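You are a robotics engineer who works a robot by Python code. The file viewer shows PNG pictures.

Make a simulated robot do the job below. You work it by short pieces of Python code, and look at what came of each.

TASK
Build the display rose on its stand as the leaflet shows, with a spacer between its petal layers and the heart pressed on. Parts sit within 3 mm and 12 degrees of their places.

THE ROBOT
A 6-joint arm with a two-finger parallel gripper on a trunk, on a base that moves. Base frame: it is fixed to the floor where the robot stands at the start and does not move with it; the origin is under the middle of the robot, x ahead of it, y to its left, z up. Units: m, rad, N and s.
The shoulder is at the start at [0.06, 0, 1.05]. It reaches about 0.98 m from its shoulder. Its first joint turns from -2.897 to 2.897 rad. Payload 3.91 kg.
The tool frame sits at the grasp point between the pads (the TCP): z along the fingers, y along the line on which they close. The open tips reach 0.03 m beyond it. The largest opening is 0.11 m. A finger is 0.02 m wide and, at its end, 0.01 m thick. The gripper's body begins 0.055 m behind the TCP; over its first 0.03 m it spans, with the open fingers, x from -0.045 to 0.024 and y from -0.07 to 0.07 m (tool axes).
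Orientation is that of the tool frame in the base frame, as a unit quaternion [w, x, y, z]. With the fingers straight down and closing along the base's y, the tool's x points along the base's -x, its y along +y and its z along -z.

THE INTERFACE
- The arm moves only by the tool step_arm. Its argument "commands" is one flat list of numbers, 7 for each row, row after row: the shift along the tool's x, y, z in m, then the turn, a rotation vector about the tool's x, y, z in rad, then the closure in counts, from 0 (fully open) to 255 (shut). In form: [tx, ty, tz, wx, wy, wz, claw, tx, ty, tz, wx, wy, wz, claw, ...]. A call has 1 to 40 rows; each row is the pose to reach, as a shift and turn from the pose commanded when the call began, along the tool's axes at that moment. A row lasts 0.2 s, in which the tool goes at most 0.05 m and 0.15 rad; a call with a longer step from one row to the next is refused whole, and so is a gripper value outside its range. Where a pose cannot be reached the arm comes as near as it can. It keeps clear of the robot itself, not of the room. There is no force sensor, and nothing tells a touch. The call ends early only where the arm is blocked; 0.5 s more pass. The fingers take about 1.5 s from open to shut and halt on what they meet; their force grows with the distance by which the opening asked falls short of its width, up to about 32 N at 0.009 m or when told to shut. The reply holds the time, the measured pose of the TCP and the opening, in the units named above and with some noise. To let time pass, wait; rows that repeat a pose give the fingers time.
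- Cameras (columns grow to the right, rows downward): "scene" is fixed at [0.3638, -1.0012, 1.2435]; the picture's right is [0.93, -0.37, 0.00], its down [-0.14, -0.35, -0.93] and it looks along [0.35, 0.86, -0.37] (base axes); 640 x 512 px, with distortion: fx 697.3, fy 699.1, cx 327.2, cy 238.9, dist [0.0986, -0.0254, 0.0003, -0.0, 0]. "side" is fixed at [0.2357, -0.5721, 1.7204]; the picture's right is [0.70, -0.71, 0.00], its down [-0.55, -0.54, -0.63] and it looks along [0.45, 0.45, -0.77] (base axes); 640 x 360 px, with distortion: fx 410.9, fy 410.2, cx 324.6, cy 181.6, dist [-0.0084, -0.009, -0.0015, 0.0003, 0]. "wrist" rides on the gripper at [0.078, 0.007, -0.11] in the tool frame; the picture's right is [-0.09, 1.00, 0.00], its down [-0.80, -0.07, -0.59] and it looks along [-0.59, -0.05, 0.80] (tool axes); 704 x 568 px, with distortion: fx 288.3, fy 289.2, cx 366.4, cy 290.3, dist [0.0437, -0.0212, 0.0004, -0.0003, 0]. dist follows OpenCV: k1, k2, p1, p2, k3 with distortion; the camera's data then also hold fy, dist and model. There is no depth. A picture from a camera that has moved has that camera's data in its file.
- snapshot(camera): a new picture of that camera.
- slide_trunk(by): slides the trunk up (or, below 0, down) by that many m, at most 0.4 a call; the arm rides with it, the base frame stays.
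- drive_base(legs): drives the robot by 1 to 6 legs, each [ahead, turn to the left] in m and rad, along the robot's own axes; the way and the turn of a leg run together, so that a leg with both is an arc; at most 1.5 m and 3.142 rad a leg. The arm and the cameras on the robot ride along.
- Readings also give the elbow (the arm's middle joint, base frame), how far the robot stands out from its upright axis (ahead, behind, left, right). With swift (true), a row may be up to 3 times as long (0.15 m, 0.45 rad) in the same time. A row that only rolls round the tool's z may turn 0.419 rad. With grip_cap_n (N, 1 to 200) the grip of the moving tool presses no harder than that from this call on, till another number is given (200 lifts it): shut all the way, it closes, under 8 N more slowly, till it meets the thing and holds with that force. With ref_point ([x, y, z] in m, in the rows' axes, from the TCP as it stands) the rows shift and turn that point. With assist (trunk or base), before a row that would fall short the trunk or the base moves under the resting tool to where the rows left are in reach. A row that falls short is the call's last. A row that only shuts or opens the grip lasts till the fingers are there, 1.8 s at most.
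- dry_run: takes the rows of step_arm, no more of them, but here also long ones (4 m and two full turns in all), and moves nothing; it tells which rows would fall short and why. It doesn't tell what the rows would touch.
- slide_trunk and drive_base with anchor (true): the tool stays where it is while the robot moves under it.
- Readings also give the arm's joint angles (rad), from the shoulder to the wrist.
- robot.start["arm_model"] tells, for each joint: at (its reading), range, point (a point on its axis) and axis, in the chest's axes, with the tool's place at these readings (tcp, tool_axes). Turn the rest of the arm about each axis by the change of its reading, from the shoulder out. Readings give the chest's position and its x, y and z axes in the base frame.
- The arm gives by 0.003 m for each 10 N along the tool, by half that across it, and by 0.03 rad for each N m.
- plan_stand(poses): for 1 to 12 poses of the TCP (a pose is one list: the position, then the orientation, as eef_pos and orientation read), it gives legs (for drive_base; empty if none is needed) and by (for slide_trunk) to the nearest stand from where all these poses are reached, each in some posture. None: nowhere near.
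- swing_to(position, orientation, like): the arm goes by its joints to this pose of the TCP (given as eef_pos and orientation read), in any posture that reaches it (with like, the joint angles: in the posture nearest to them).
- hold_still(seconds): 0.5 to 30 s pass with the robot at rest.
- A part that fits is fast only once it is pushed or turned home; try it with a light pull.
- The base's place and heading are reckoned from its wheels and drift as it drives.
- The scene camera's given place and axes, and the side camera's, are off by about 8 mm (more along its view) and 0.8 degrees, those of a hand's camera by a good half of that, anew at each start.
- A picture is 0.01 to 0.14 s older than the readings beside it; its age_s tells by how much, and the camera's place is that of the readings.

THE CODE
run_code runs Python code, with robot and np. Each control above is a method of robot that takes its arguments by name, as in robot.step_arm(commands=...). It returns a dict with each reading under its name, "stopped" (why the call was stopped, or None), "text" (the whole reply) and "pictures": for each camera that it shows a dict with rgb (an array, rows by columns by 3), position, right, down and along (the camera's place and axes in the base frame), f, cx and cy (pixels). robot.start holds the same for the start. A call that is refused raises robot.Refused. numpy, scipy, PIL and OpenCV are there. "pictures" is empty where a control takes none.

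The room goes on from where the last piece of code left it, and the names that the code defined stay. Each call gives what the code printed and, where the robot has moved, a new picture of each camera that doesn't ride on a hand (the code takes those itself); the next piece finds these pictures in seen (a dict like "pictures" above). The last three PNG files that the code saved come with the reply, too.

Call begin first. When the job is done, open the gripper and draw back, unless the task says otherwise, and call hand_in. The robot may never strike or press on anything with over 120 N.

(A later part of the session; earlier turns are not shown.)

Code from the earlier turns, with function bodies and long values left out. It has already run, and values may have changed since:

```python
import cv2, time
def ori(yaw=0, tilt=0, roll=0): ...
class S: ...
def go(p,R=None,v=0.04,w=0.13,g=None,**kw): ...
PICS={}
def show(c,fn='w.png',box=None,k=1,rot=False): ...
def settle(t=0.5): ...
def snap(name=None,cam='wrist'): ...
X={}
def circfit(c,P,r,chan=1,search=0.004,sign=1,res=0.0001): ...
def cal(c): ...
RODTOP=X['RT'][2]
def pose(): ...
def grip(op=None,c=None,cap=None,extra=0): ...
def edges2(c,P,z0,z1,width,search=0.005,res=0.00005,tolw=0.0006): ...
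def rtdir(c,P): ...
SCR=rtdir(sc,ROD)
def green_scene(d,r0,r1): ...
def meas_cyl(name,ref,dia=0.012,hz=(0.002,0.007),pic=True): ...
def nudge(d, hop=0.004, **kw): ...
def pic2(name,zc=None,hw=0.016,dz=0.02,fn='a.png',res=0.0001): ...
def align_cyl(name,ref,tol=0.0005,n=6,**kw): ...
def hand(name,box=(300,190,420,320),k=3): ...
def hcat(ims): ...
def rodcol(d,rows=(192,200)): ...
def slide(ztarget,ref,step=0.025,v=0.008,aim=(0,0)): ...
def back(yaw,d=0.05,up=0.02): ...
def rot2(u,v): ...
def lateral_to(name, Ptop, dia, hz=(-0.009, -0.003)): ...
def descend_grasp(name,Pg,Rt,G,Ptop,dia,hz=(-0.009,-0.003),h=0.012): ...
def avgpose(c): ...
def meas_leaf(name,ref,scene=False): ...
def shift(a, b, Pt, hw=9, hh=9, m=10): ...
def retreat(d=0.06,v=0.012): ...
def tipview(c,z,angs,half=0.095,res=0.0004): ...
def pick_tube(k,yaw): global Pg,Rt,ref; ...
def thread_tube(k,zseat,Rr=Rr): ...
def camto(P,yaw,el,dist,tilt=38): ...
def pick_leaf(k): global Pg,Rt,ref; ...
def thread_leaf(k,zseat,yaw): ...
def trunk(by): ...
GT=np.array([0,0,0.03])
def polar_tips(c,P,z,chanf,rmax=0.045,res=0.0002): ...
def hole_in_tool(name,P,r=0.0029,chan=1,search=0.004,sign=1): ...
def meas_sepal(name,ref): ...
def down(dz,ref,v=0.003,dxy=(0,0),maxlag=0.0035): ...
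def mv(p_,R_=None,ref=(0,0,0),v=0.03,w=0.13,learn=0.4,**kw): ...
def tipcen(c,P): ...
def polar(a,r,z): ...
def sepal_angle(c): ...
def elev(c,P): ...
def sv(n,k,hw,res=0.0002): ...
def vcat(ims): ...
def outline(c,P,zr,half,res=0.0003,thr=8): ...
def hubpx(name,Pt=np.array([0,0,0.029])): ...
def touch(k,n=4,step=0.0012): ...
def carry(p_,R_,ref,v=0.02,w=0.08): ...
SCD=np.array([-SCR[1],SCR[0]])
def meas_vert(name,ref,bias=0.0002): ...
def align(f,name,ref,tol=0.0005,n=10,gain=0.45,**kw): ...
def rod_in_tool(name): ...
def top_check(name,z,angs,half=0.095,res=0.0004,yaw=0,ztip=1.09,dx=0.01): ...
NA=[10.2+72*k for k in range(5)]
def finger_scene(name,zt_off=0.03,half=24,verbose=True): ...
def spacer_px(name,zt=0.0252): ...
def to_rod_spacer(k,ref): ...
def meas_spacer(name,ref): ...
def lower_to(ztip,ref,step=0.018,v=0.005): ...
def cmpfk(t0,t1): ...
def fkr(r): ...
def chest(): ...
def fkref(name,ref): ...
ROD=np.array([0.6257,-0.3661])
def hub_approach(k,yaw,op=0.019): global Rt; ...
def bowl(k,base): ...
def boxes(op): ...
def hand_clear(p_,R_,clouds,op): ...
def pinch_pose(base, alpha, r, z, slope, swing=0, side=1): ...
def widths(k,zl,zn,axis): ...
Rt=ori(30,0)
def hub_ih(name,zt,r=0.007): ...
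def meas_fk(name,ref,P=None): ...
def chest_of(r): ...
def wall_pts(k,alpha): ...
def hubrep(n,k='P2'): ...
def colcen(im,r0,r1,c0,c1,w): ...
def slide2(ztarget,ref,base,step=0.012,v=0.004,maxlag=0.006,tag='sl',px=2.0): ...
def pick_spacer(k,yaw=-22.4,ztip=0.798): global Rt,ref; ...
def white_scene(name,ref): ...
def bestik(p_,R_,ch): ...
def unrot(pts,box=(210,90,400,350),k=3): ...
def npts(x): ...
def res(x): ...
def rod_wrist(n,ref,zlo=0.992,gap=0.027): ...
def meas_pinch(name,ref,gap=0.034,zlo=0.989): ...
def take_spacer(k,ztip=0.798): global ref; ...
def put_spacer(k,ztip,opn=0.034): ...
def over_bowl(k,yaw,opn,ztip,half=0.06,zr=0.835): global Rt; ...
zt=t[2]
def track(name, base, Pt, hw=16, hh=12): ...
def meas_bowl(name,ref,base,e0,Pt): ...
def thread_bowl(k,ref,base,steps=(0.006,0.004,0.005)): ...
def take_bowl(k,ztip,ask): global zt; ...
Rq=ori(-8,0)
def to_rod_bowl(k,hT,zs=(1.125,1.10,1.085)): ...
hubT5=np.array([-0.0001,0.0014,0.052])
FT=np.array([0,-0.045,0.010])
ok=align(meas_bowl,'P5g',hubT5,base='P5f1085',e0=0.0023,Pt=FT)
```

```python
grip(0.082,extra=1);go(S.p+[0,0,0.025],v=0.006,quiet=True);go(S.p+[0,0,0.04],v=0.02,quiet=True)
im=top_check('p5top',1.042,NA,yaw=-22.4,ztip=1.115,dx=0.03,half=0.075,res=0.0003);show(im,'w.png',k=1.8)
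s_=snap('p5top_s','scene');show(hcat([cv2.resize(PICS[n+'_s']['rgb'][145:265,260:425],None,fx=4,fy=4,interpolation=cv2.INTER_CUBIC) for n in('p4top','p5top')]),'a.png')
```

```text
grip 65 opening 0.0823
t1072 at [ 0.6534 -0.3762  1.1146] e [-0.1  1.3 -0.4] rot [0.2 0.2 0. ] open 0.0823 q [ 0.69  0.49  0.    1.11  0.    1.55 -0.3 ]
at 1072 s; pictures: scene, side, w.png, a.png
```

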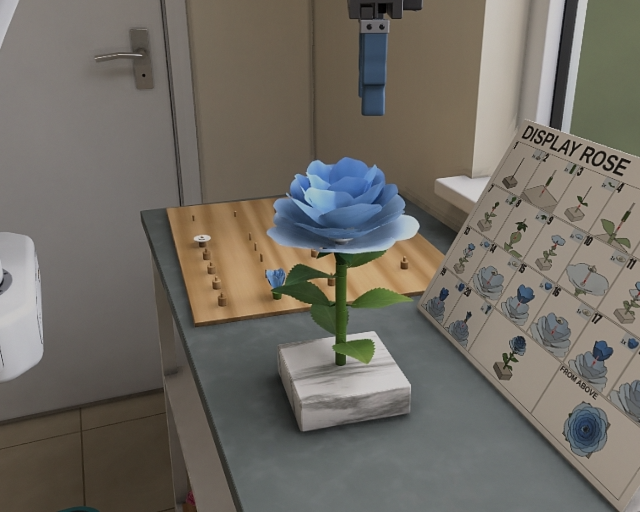

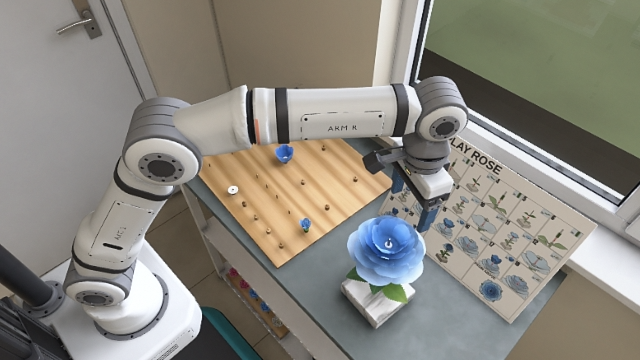

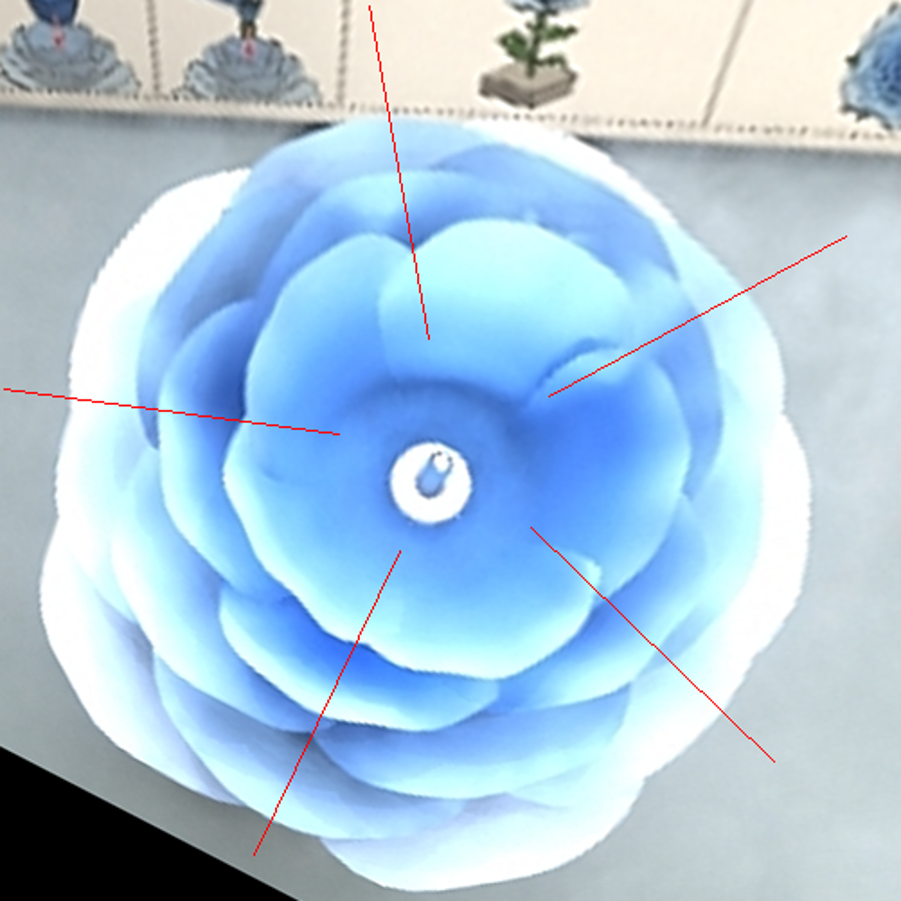

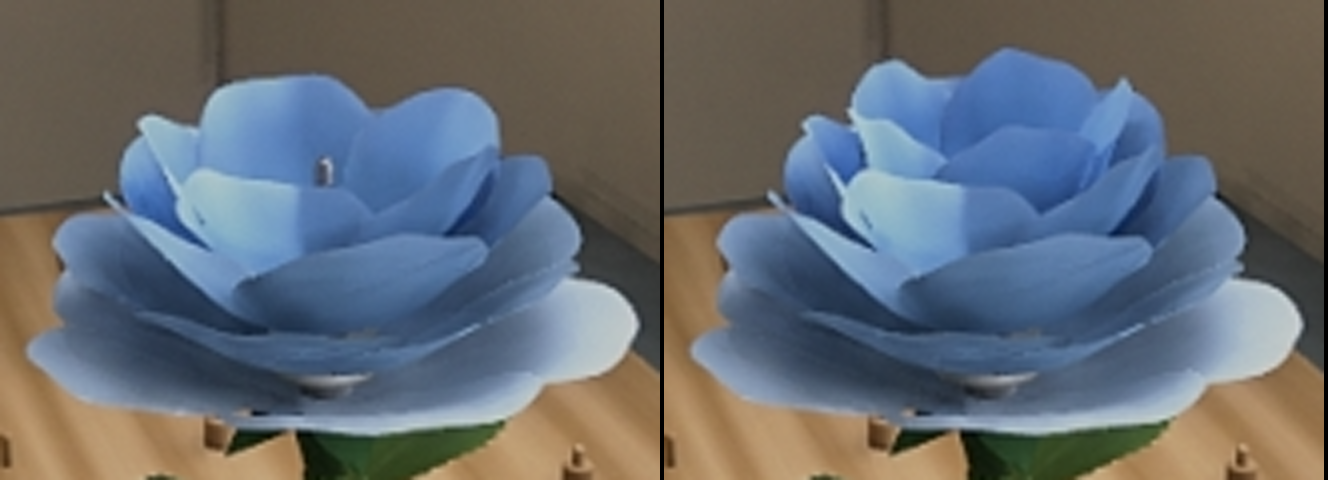

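```python
k='S5'
mv((0.58,-0.18,1.11),ori(-22.4,0),GT,v=0.04);mv(np.r_[X[k][:2],1.0],ori(-22.4,0),GT,v=0.04)
pick_spacer(k,ztip=0.7995)
for i in range(3):
    settle();snap('S5b');print(fkref('S5b',GT))
show(hand('S5b',(300,180,430,300),5),'w.png')
```

```text
t1074 at [ 0.5826 -0.1798  1.1115] e [2.6 0.2 1.5] rot [0.  0.1 0.1] open 0.0823 q [ 0.44  0.05  0.    1.73  0.    1.36 -0.04]
t1076 at [0.5651 0.122  0.9994] e [-3.9 -1.3 -0.6] rot [0.1 0.2 0.1] open 0.0823 q [-0.32  0.03  0.    2.06  0.    1.05  0.7 ]
t1077 at [0.5675 0.1238 0.8918] e [-1.6  0.5  1.8] rot [0.1 0.2 0.2] open 0.0823 q [-0.32  0.2   0.    2.2   0.    0.74  0.7 ]
grip 167 opening 0.0401
t1083 at [0.5692 0.1239 0.8305] e [0.2 0.6 0.5] rot [ 0.2 -0.2  0.3] open 0.0377 q [-0.32  0.32  0.    2.25  0.    0.56  0.7 ]
t1084 at [0.569  0.1238 0.81  ] e [-0.   0.5 -0. ] rot [ 0.2 -0.2  0.3] open 0.0377 q [-0.32  0.36  0.    2.26  0.    0.51  0.7 ]
seen off [0.9 0.2 0. ] in tool [-0.9  0.  39. ] score 72
t1085 ref-rod [ -56.4  490.  -232.6] z 0.8007 fk-cmd [-2.4  0.1  5. ] [ 0.2 -0.2  0.3] open 0.0377
seen off [0.9 0.1 0. ] in tool [-0.8 -0.2 29.7] score 81
[0.5694 0.1238 0.8007]
[0.5694 0.1238 0.8006]
[0.5694 0.1238 0.8006]
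at 1087 s; pictures: scene, side, w.png
```

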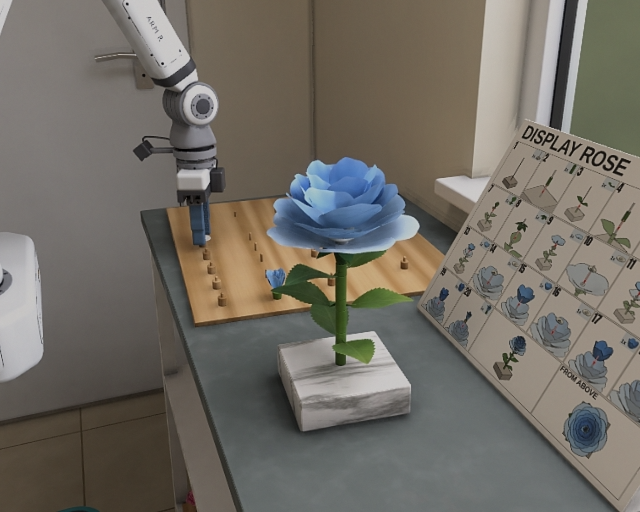

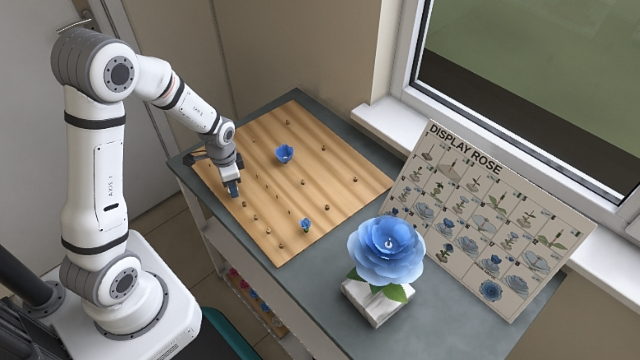

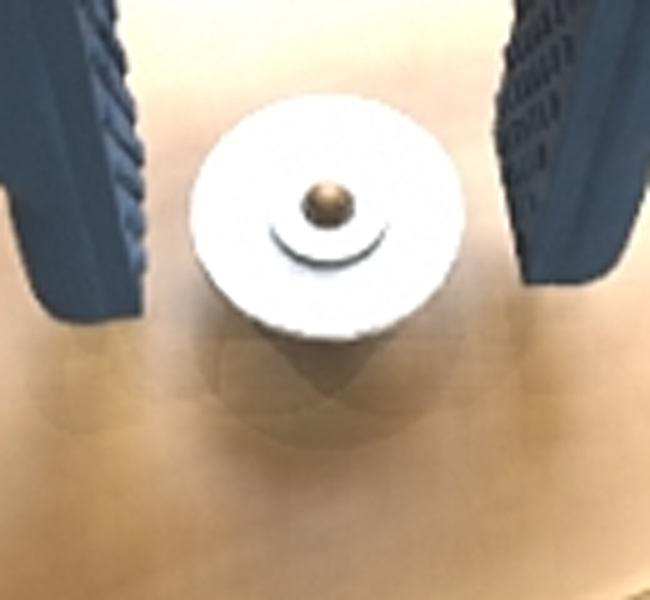

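```python
down(0.0016,GT,v=0.002,maxlag=0.007);settle();t,c=hole_in_tool('S5b',X['S5'],r=0.0147,chan=2,sign=-1);print(fkref('S5b',GT))
if fkref('S5b',GT)[2]>0.7993:
    down(0.001,GT,v=0.002,maxlag=0.007);settle();t,c=hole_in_tool('S5b',X['S5'],r=0.0147,chan=2,sign=-1);print(fkref('S5b',GT))
grip(0.025,extra=2);settle();snap('S5c')
ref=np.array([0.0,0.0001,0.03-(0.801-fkref('S5c',GT)[2])])
down(-0.004,ref,v=0.002,maxlag=0.007);settle();snap('S5d');print(shift('S5c','S5d',np.array([0.008,0,0.026]),14,9,8),ref)
print(spacer_px('S5d',ref[2]-0.001))
show(hcat([hand('S5'+n,(310,190,420,290),4) for n in 'bcd']),'w.png')
```

```text
t1088 ref-rod [ -56.4  490.  -235. ] z 0.7983 fk-cmd [-2.3  0.2  4.2] [ 0.1 -0.2  0.3] open 0.0377
seen off [0.7 0.2 0. ] in tool [-0.5 -0.2 27.3] score 62
[0.5695 0.1238 0.7986]
grip 197 opening 0.0278
t1091 ref-rod [ -56.1  490.2 -229. ] z 0.8043 fk-cmd [-2.   0.2  3.4] [ 0.1 -0.2  0.3] open 0.0278
(array([0., 0.]), 0.97) [0.     0.0001 0.0272]
(array([0.0005, 0.0001, 0.0242]), 159.7888641357422)
at 1092 s; pictures: scene, side, w.png
```

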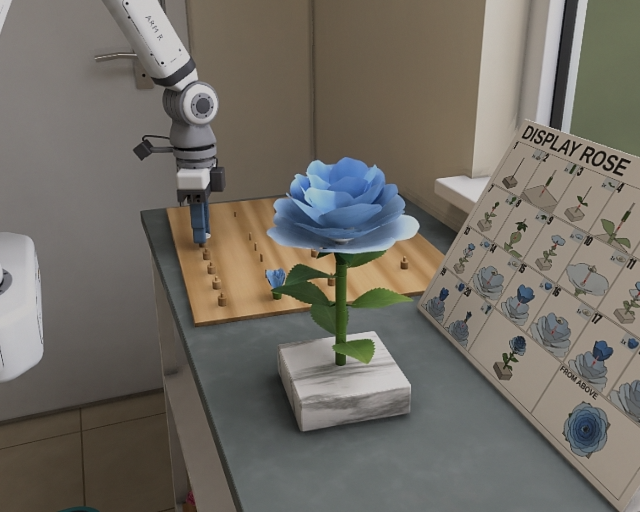

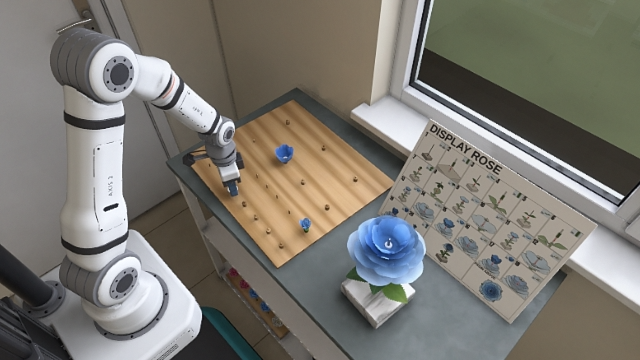

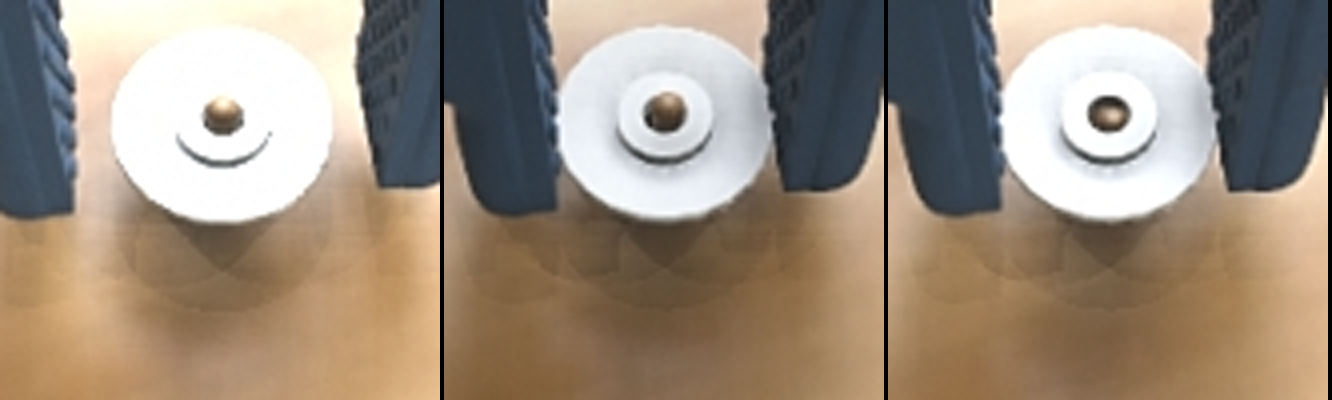

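```python
ref=np.array([-0.0003,0.0001,0.0273]);P=X['S5']
carry(np.r_[P[:2],0.825],Rt,GT,v=0.006);carry(np.r_[P[:2],0.90],Rt,GT,v=0.025)
carry((0.58,-0.14,1.10),Rt,GT,v=0.035);carry(np.r_[ROD,1.10],Rt,GT,v=0.035)
dd=[]
for z in(1.075,1.065):
    carry(np.r_[ROD,z],Rt,ref,v=0.012);settle();snap('S5e');snap('S5e_s','scene')
    fs,F=finger_scene('S5e',0.04);ws,w_=white_scene('S5e',ref);print(' white',ws*1e3,w_);dd.append(ws-fs)
print(dd,spacer_px('S5f',ref[2]-0.001))
pic2('S5e',1.05,0.04,0.035,res=0.00012)
```

```text
t1093 at [0.5678 0.1234 0.8246] e [-1.2  0.1 -0.4] rot [ 0.1 -0.2  0.3] open 0.0278 q [-0.32  0.33  0.    2.26  0.    0.55  0.7 ]
t1094 at [0.5682 0.1237 0.9012] e [-0.9  0.4  1.2] rot [ 0.2 -0.2  0.2] open 0.0278 q [-0.32  0.18  0.    2.2   0.    0.76  0.7 ]
t1096 at [ 0.5816 -0.1405  1.0994] e [ 1.6 -0.5 -0.6] rot [ 0.2 -0.3  0.2] open 0.0278 q [0.35 0.01 0.   1.81 0.   1.32 0.04]
t1098 at [ 0.6269 -0.3676  1.0975] e [ 1.2 -1.5 -2.5] rot [ 0.3 -0.1  0.2] open 0.0278 q [ 0.71  0.41  0.    1.28  0.    1.45 -0.32]
t1099 at [ 0.6256 -0.3669  1.0735] e [-0.1 -0.8 -1.5] rot [ 0.1 -0.1  0.1] open 0.0278 q [ 0.71  0.41  0.    1.35  0.    1.38 -0.32]
w 22.5 centre 0.47 mm; readings 0.38 mm [ 0.1 -0.8] white 0.3875999999999954 28.500000000000004
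t1101 at [ 0.6259 -0.3657  1.0642] e [ 0.2  0.4 -0.8] rot [ 0.2 -0.   0.1] open 0.0278 q [ 0.71  0.41  0.    1.38  0.    1.35 -0.32]
w 22.4 centre 0.42 mm; readings 0.02 mm [0.1 0.1] white 0.3977999999999861 28.4
[np.float64(-8.159999999998377e-05), np.float64(-2.0399999999981468e-05)] (array([0.0004, 0.0003, 0.0243]), 83.20880126953125)
at 1101 s; pictures: scene, side, a.png
```

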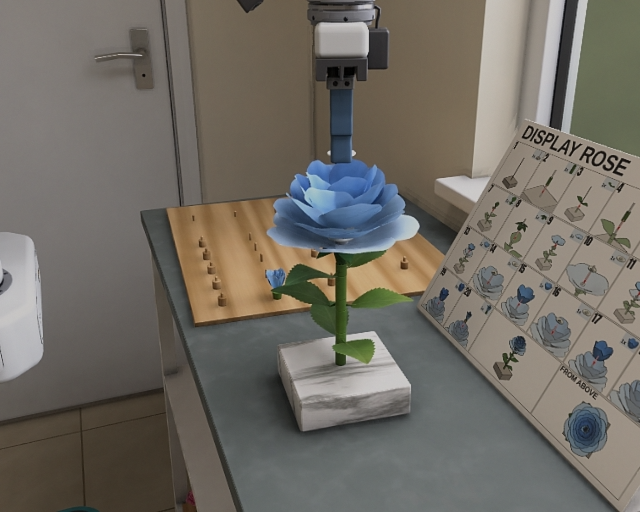

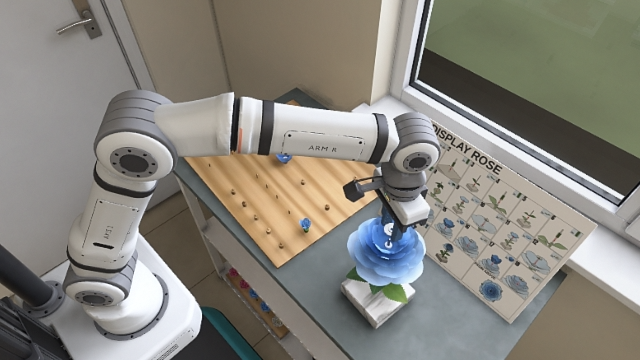

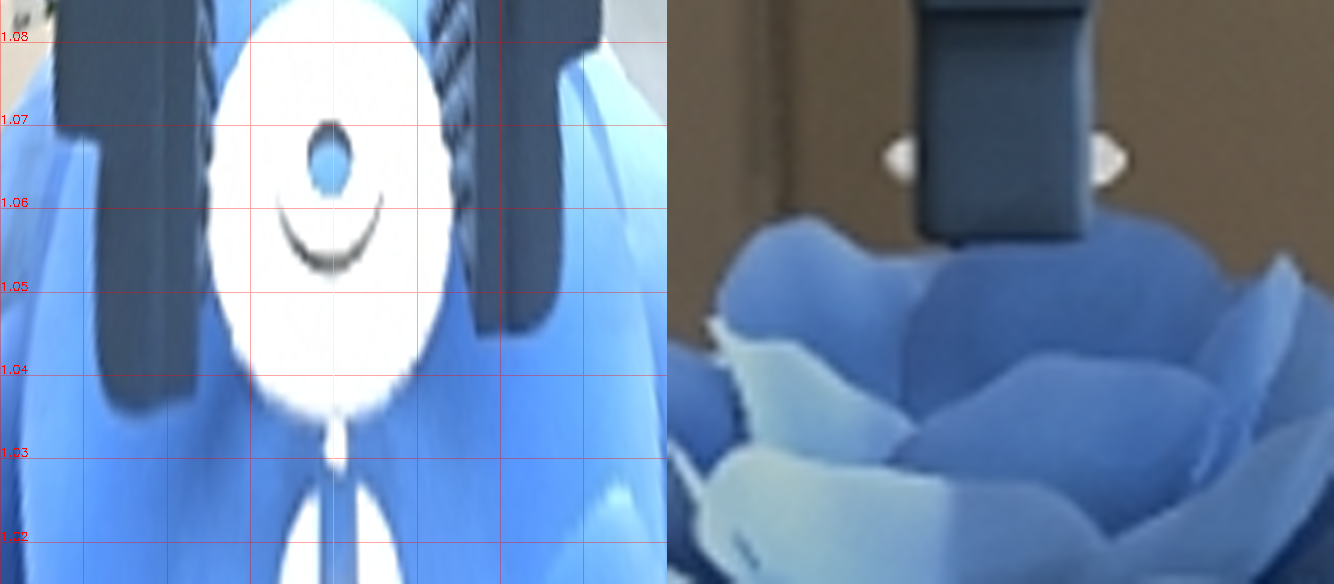

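```python
ref=np.array([-0.0003,0.0003,0.0273])
def meas5(name,ref):
    snap(name);snap(name+'_s','scene');fs,F=finger_scene(name,0.045);Fr=fkref(name,ref)[:2]-ROD
    e=SCR*(0.75*(fs-0.00005)+0.25*Fr@SCR)+SCD*(Fr@SCD);print('  e',(e*1e3).round(2),'z %.4f'%fkref(name,ref)[2]);return e
down(0.016,ref,v=0.005,maxlag=0.006);down(pose()[0][2]-ref[2]-RODTOP-0.004,ref,maxlag=0.006);settle()
print(align(meas5,'S5g',ref))
snap('S5h');pic2('S5g',1.035,0.045,0.035,res=0.00013);show(hand('S5h',(260,130,470,340),4),'w.png')
```

```text
t1102 ref-rod [ 0.5  0.4 17.1] z 1.0504 fk-cmd [-2.  -0.8  3.7] [ 0.  -0.2  0.1] open 0.0278
t1103 ref-rod [0.6 0.3 2.1] z 1.0354 fk-cmd [-1.8 -1.   1.8] [ 0.1 -0.1  0.1] open 0.0278
w 21.9 centre 0.56 mm; readings -0.04 mm [0.  0.2]  e [0.64 0.39] z 1.0360
w 21.9 centre 0.67 mm; readings 0.33 mm [ 0.3 -0. ]  e [0.78 0.25] z 1.0365
w 21.9 centre -0.31 mm; readings -0.89 mm [-1.3 -0.9]  e [-0.71 -0.67] z 1.0362
w 21.9 centre 0.11 mm; readings -0.21 mm [-0.1  0.3]  e [0.32 0.57] z 1.0369
w 22.0 centre 0.54 mm; readings -0.22 mm [-0.1  0.4]  e [0.64 0.56] z 1.0362
w 21.9 centre -0.12 mm; readings -1.05 mm [-1.1  0.1]  e [-0.26  0.19] z 1.0368
True
at 1112 s; pictures: scene, side, a.png, w.png
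```

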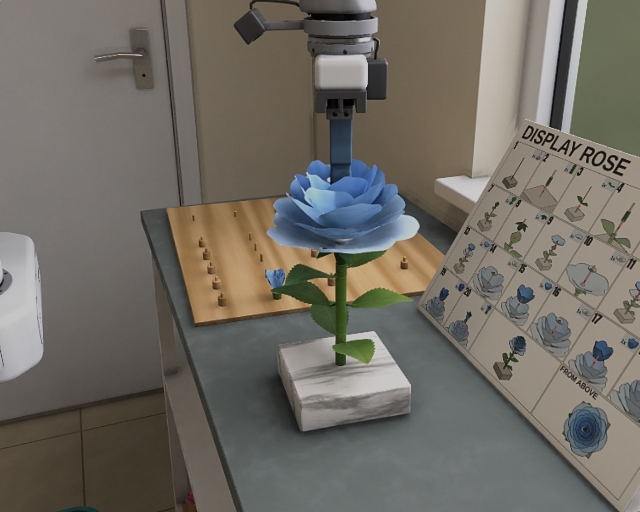

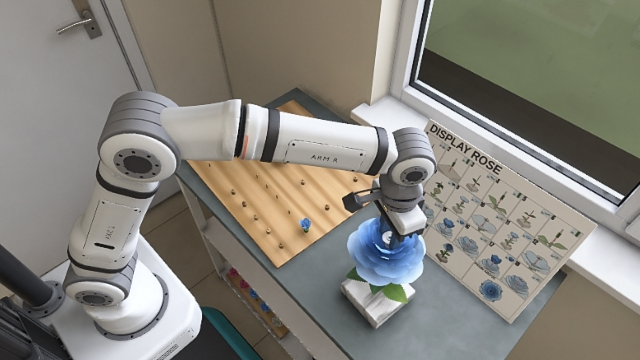

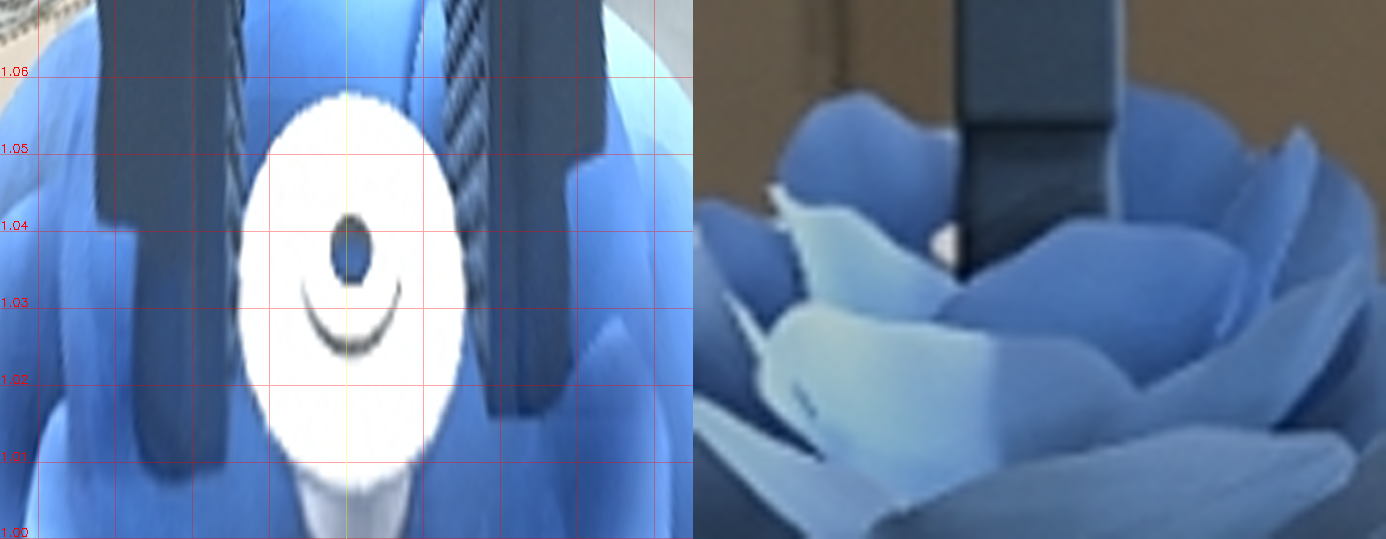

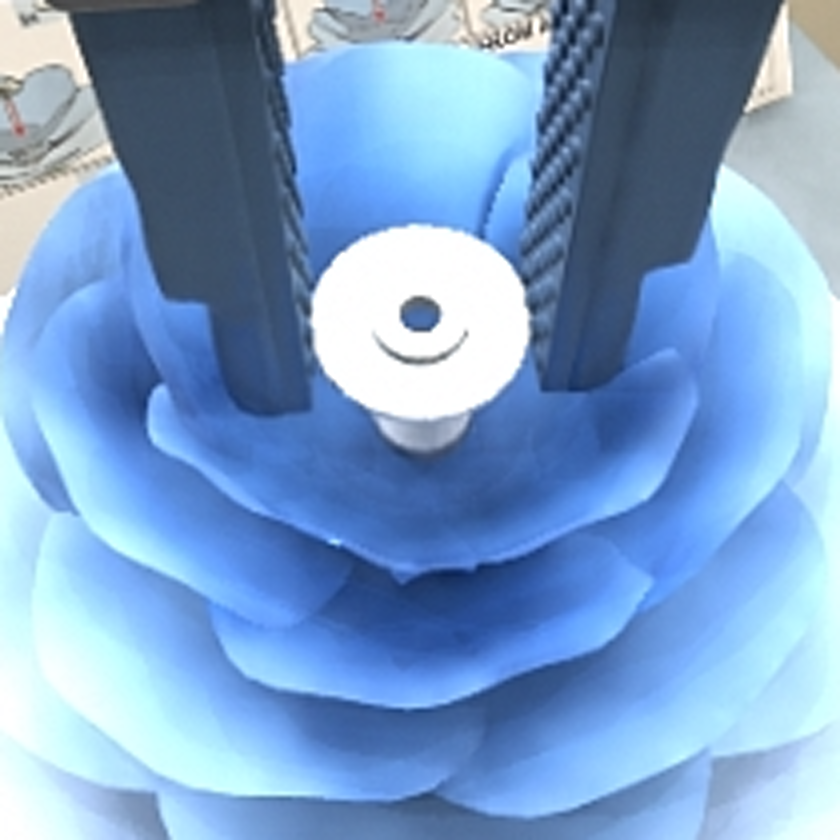

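```python
down(0.004,ref,v=0.002,maxlag=0.0055);snap('S5i0');print(shift('S5h','S5i0',np.array([0.008,0,0.025]),14,7,8))
down(max(0.001,pose()[0][2]-ref[2]-1.0293),ref,v=0.002,maxlag=0.0055);settle();snap('S5i');snap('S5i_s','scene');print(shift('S5h','S5i',np.array([0.008,0,0.025]),14,7,8),fkref('S5i',ref))
show(hcat([hand(n,(280,150,450,320),4) for n in('S5i0','S5i')]),'w.png')
show(hcat([cv2.resize(PICS[n+'_s']['rgb'][145:225,290:395],None,fx=6,fy=6,interpolation=cv2.INTER_CUBIC) for n in('S5g','S5i')]),'a.png')
```

```text
t1113 ref-rod [-0.1 -0.6 -1.6] z 1.0317 fk-cmd [-1.7 -1.4  2.1] [ 0.1 -0.1  0.1] open 0.028
(array([0., 0.]), 1.0)
t1114 ref-rod [-0.7 -0.  -4.5] z 1.0288 fk-cmd [-2.3 -0.9  1.6] [ 0.2 -0.   0.1] open 0.028
(array([0., 0.]), 1.0) [ 0.6254 -0.3662  1.0296]
at 1114 s; pictures: scene, side, w.png, a.png
```

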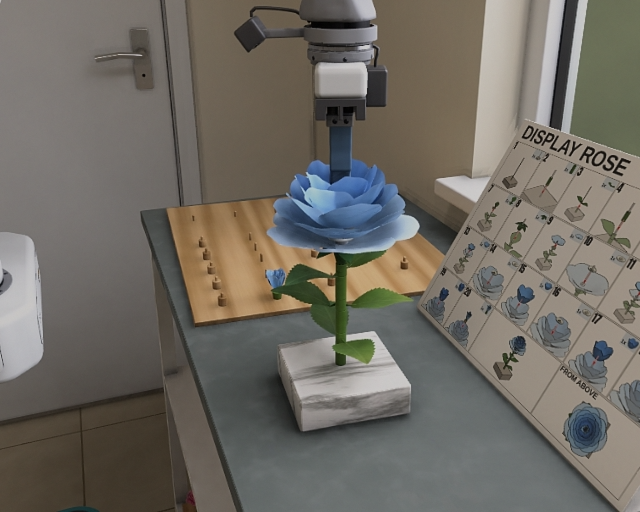

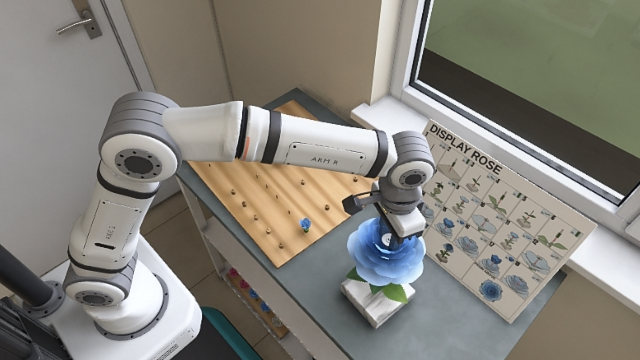

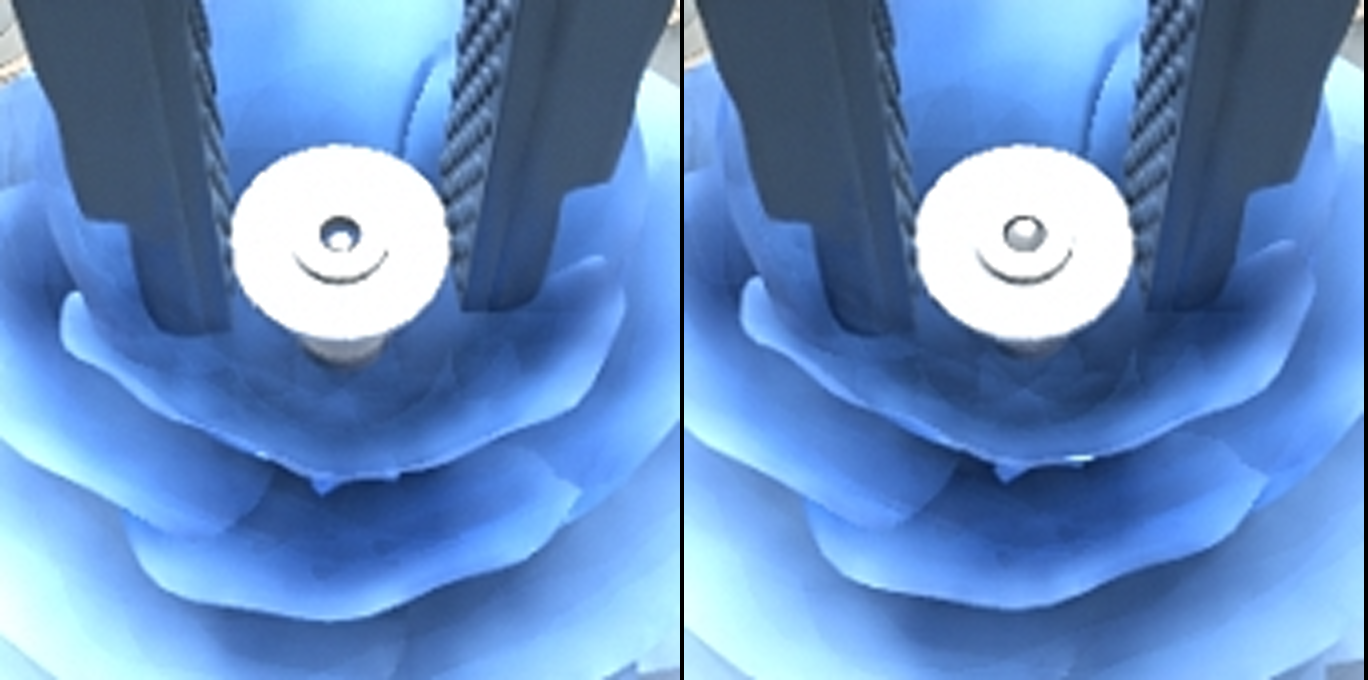

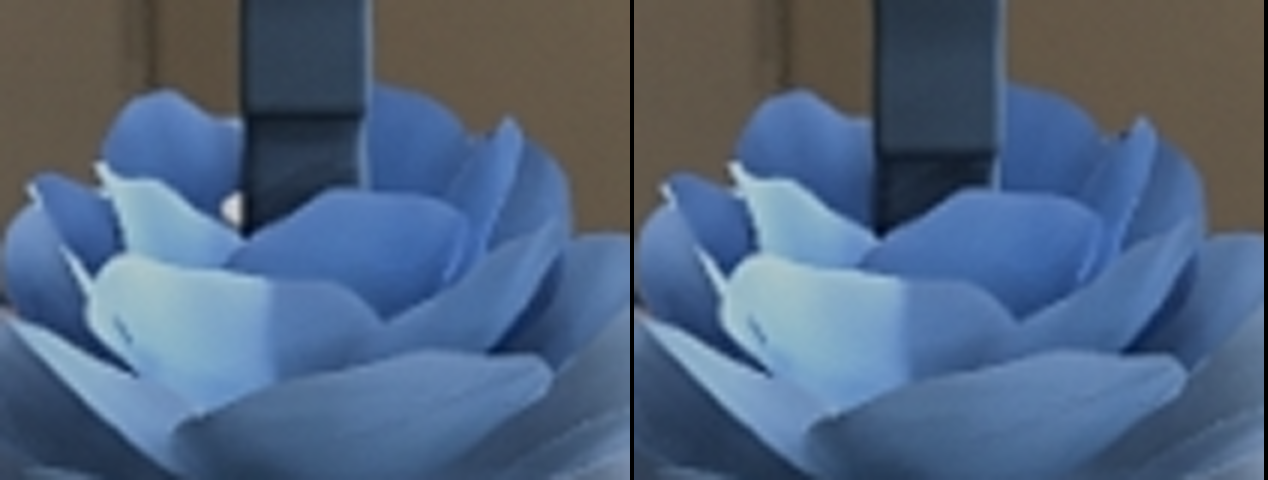

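```python
down(-0.0012,ref,v=0.002,maxlag=0.006)
grip(0.0325,extra=1);settle();snap('S5k');snap('S5k_s','scene')
show(hand('S5k',(280,150,450,320),4),'w.png')
show(hcat([cv2.resize(PICS[n+'_s']['rgb'][145:225,290:395],None,fx=6,fy=6,interpolation=cv2.INTER_CUBIC) for n in('S5g','S5k')]),'a.png')
```

```text
t1115 ref-rod [-0.4 -0.3 -3.4] z 1.0299 fk-cmd [-2.  -1.2  1.4] [ 0.1 -0.1  0.1] open 0.028
grip 180 opening 0.0319
at 1116 s; pictures: scene, side, w.png, a.png
```

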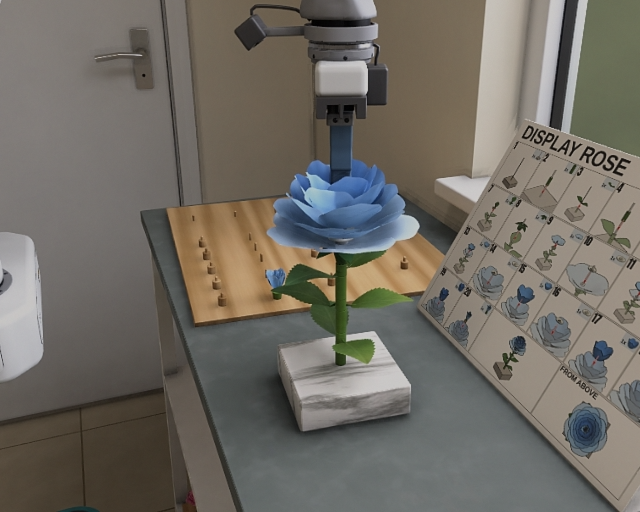

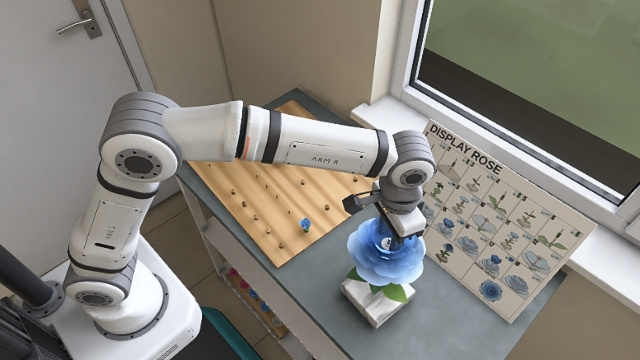

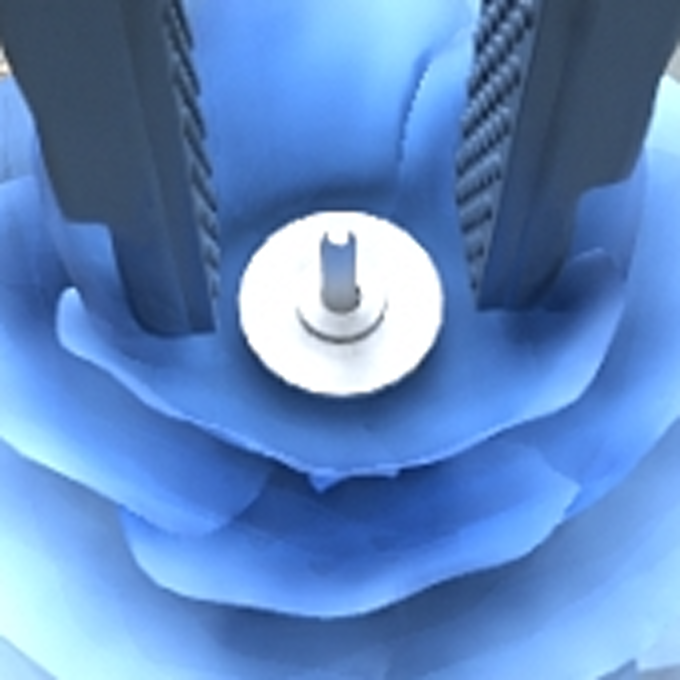

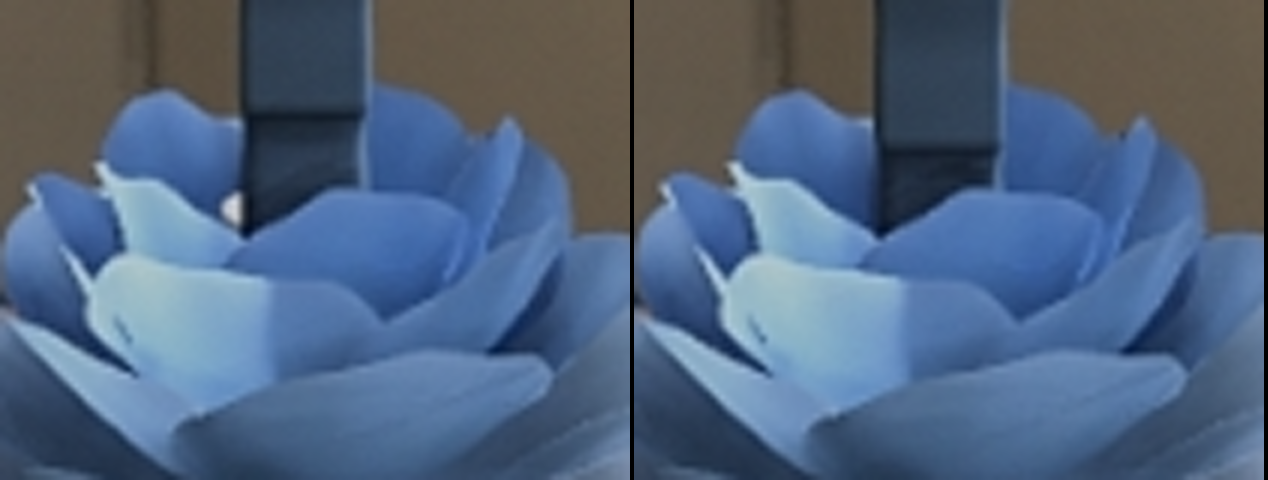

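```python
def axis_z(n,r,z0,chan=0,sign=-1):
    # height of a circle of radius r on the rod's axis, against the rod's tip in the same picture
    c=cal(n);T,s1=circfit(c,np.r_[ROD,RODTOP],0.0016,chan=0,sign=-1,res=0.00005,search=0.002)
    Q,s2=circfit(c,np.r_[ROD,z0],r,chan=chan,sign=sign,res=0.00005,search=0.004)
    d=ROD-c['position'][:2];L=np.linalg.norm(d);d/=L;k=(c['position'][2]-z0)/L
    print(n,'tip off',((T[:2]-ROD)*1e3).round(2),'z raw %.4f'%(z0+(Q[:2]-ROD)@d*k),'z rel %.4f'%(z0+((Q[:2]-ROD)-(T[:2]-ROD))@d*k),'%.0f %.0f'%(s1,s2))
axis_z('S5k',0.0149,1.016);axis_z('S4k',0.0149,1.006);axis_z('S3k',0.0149,0.996);axis_z('S2k',0.0149,0.986);axis_z('S1j',0.0149,0.976);axis_z('S1k',0.0149,0.976)
go(S.p+[0,0,0.02],v=0.005,quiet=True);go(S.p+[0,0,0.055],v=0.02,quiet=True)
im=over_bowl('P6',30,0.068,0.827,half=0.04,zr=0.835)
show(hcat([hand('P6a',(250,150,490,380),2.5),cv2.resize(im,None,fx=2,fy=2)]),'w.png')
```

```text
S5k tip off [2.  0.9] z raw 1.0147 z rel 1.0121 58 112
S4k tip off [-0.75  0.2 ] z raw 1.0054 z rel 1.0068 122 101
S3k tip off [-0.65 -0.3 ] z raw 0.9954 z rel 0.9962 108 94
S2k tip off [-1.15  0.65] z raw 0.9847 z rel 0.9870 73 71
S1j tip off [ 0.8 -0.3] z raw 0.9765 z rel 0.9750 33 74
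S1k tip off [ 0.4 -0.1] z raw 0.9767 z rel 0.9756 36 43
t1120 at [ 0.639  -0.1988  1.1003] e [-1.   1.2  0.3] rot [ 0.2 -0.   0.1] open 0.0319 q [ 0.42  0.2   0.    1.58  0.    1.37 -0.25]
t1122 at [0.7515 0.1075 0.9815] e [-1.6  0.9  1.5] rot [ 0.3 -0.   0.3] open 0.0319 q [-0.19  0.46  0.    1.52  0.    1.16 -0.34]
grip 97 opening 0.0679
t1125 at [0.7529 0.1081 0.8817] e [-0.2  1.4  1.7] rot [ 0.4 -0.1  0.3] open 0.0679 q [-0.19  0.57  0.    1.64  0.01  0.93 -0.34]
t1126 at [0.7524 0.1073 0.8552] e [-0.7  0.7  0.2] rot [ 0.3 -0.   0.4] open 0.0679 q [-0.19  0.6   0.    1.66  0.01  0.88 -0.35]
seen off [-0.3 -0.5  0. ] in tool [ 0.4 -1.4 79.2] score 83
seen off [-0.2 -1.3  0. ] in tool [ 0.6  0.2 78.7] score 88
notch mod72 [np.float64(10.5), np.float64(15.0), np.float64(19.0), np.float64(22.0), np.float64(5.5)] r [23, 24, 27, 27, 25] lobe phase 47.5 rmax 30.0 centre off [ 0.3 -0.6]
at 1128 s; pictures: scene, side, w.png
```

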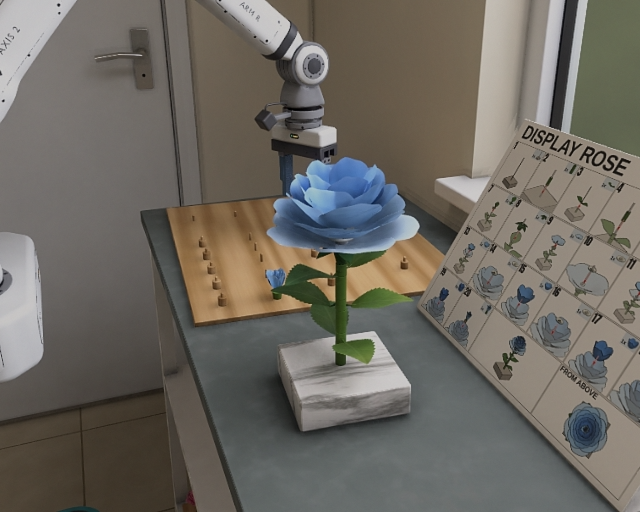

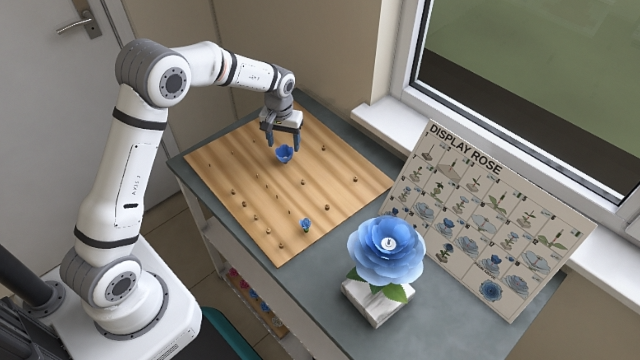

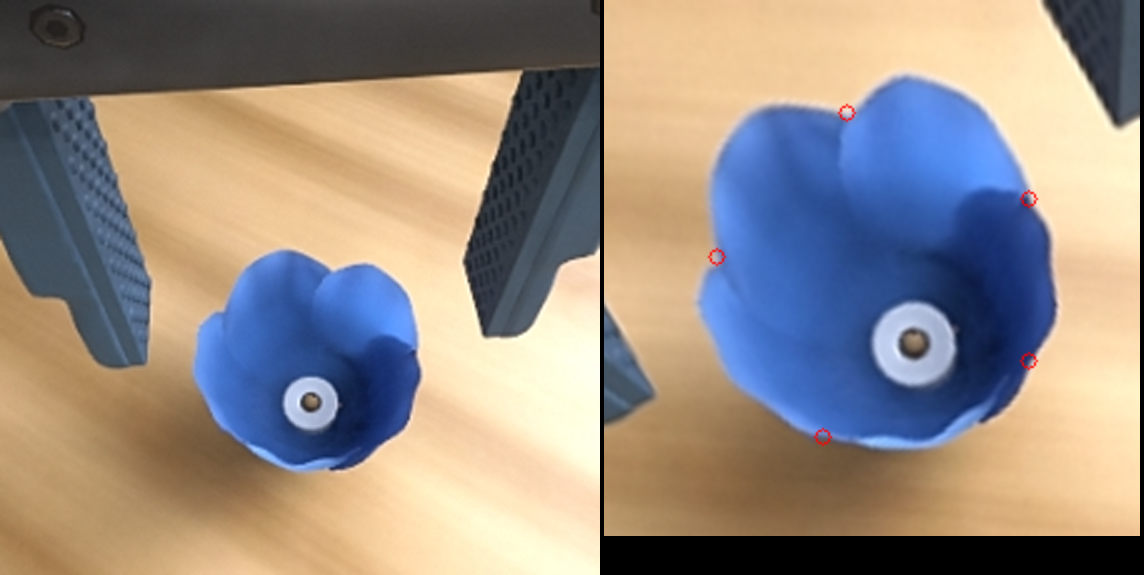

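```python
tt=take_bowl('P6',0.8265,0.042)
```

```text
t1130 ref-rod [ 127.8  471.6 -206.7] z 0.8266 fk-cmd [-3.   0.   3.3] [0.4 0.1 0.2] open 0.0679
seen off [-0.2 -0.3  0. ] in tool [ 0.6  1.1 51.8] score 78
grip 158 opening 0.0509
hub in hand [ 0.33  0.02 51.77] score 71 open 0.0509
t1134 ref-rod [ 127.6  471.6 -201.5] z 0.8317 fk-cmd [-3.2 -0.   3.9] [ 0.4 -0.   0.2] open 0.0509
hub in hand [ 0.31  0.06 51.77] score 70 open 0.0509
at 1135 s; pictures: scene, side, w.png
```

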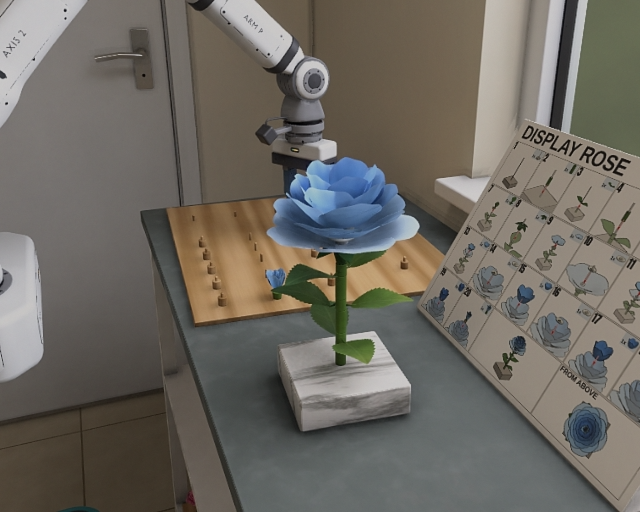

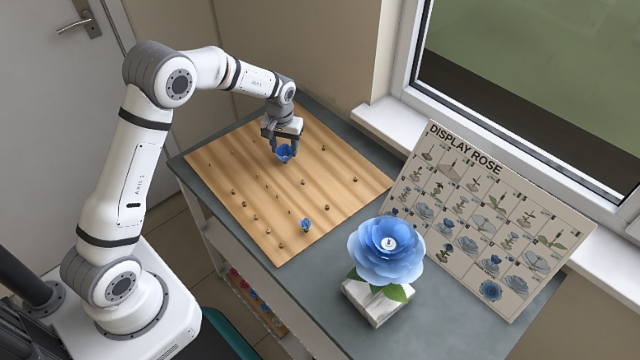

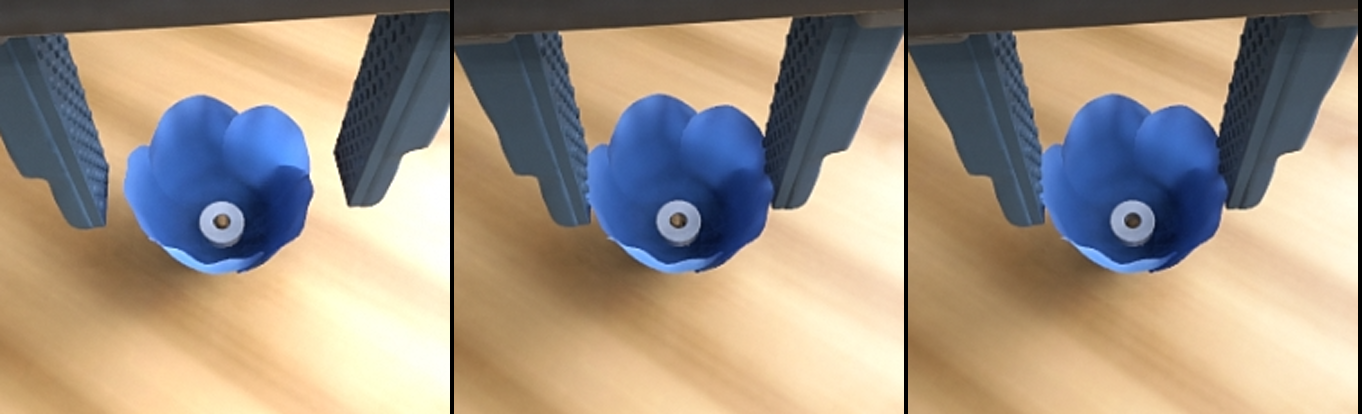

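```python
down(-0.012,GT,v=0.003,maxlag=0.008);down(-0.04,GT,v=0.01,maxlag=0.008);settle();t4,c=hub_ih('P6e',zt)
assert abs(t4-tt[2]).max()<0.001
hubT6=np.array([0.0005,0.0002,0.0513]);Rq=ori(-7.5,0)
to_rod_bowl('P6',hubT6,(1.125,1.10,1.085))
for n in('P6f1125','P6f1100','P6f1085'):
    c=cal(n);Q,s_=circfit(c,np.r_[ROD,1.0155],0.0149,chan=0,sign=-1,res=0.00005);print('spacer seen',((Q[:2]-ROD)*1e3).round(2),s_,'fk-cal',((fkref(n,hubT6)-c['tp']-c['tR']@hubT6)*1e3).round(2))
```

```text
t1136 ref-rod [ 127.1  472.7 -189.8] z 0.8435 fk-cmd [-3.7  1.1  3.6] [0.4 0.1 0.2] open 0.0509
t1137 ref-rod [ 128.   471.2 -148.8] z 0.8844 fk-cmd [-2.9 -0.4  4.6] [ 0.4 -0.   0.2] open 0.0509
hub in hand [ 0.33  0.02 51.77] score 78 open 0.0509
t1139 at [0.7121 0.0889 1.0003] e [-0.9  2.2  0.3] rot [0.4 0.1 0.4] open 0.0509 q [-0.17  0.33  0.    1.61  0.01  1.2  -0.36]
t1142 at [ 0.6795 -0.154   1.1243] e [-0.5 -4.  -0.7] rot [0.2 0.1 0.2] open 0.0509 q [ 0.31  0.26  0.    1.38  0.    1.51 -0.18]
t1144 at [ 0.6264 -0.3689  1.1288] e [ 0.7 -2.8 -1.2] rot [0.  0.  0.2] open 0.0509 q [ 0.71  0.42  0.    1.12  0.    1.6  -0.58]
t1145 at [ 0.6269 -0.3678  1.1244] e [ 1.2 -1.7 -0.6] rot [0.1 0.1 0.2] open 0.0509 q [ 0.71  0.42  0.    1.14  0.    1.58 -0.58]
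hub in hand [ 0.38  0.2  51.3 ] score 118 open 0.0509
FK SCR 1.87
t1147 at [ 0.626  -0.3656  1.1   ] e [0.3 0.5 0. ] rot [0.1 0.1 0.3] open 0.0509 q [ 0.7   0.41  0.    1.22  0.    1.51 -0.58]
hub in hand [ 0.38  0.2  51.3 ] score 117 open 0.0509
FK SCR 0.15
t1148 at [ 0.6277 -0.3655  1.0859] e [2.  0.6 0.9] rot [0.  0.  0.4] open 0.0509 q [ 0.7   0.41  0.    1.25  0.    1.48 -0.58]
hub in hand [ 0.33  0.21 51.3 ] score 115 open 0.0509
FK SCR 1.30
spacer seen [-0.55 -1.05] 111.89717102050781 fk-cal [0.22 0.14 0.41]
spacer seen [-0.5 -0.7] 107.6876220703125 fk-cal [0.08 0.   0.45]
spacer seen [-0.05  0.2 ] 97.8916015625 fk-cal [-0.11 -0.61  0.42]
at 1149 s; pictures: scene, side, a.png, w.png
```

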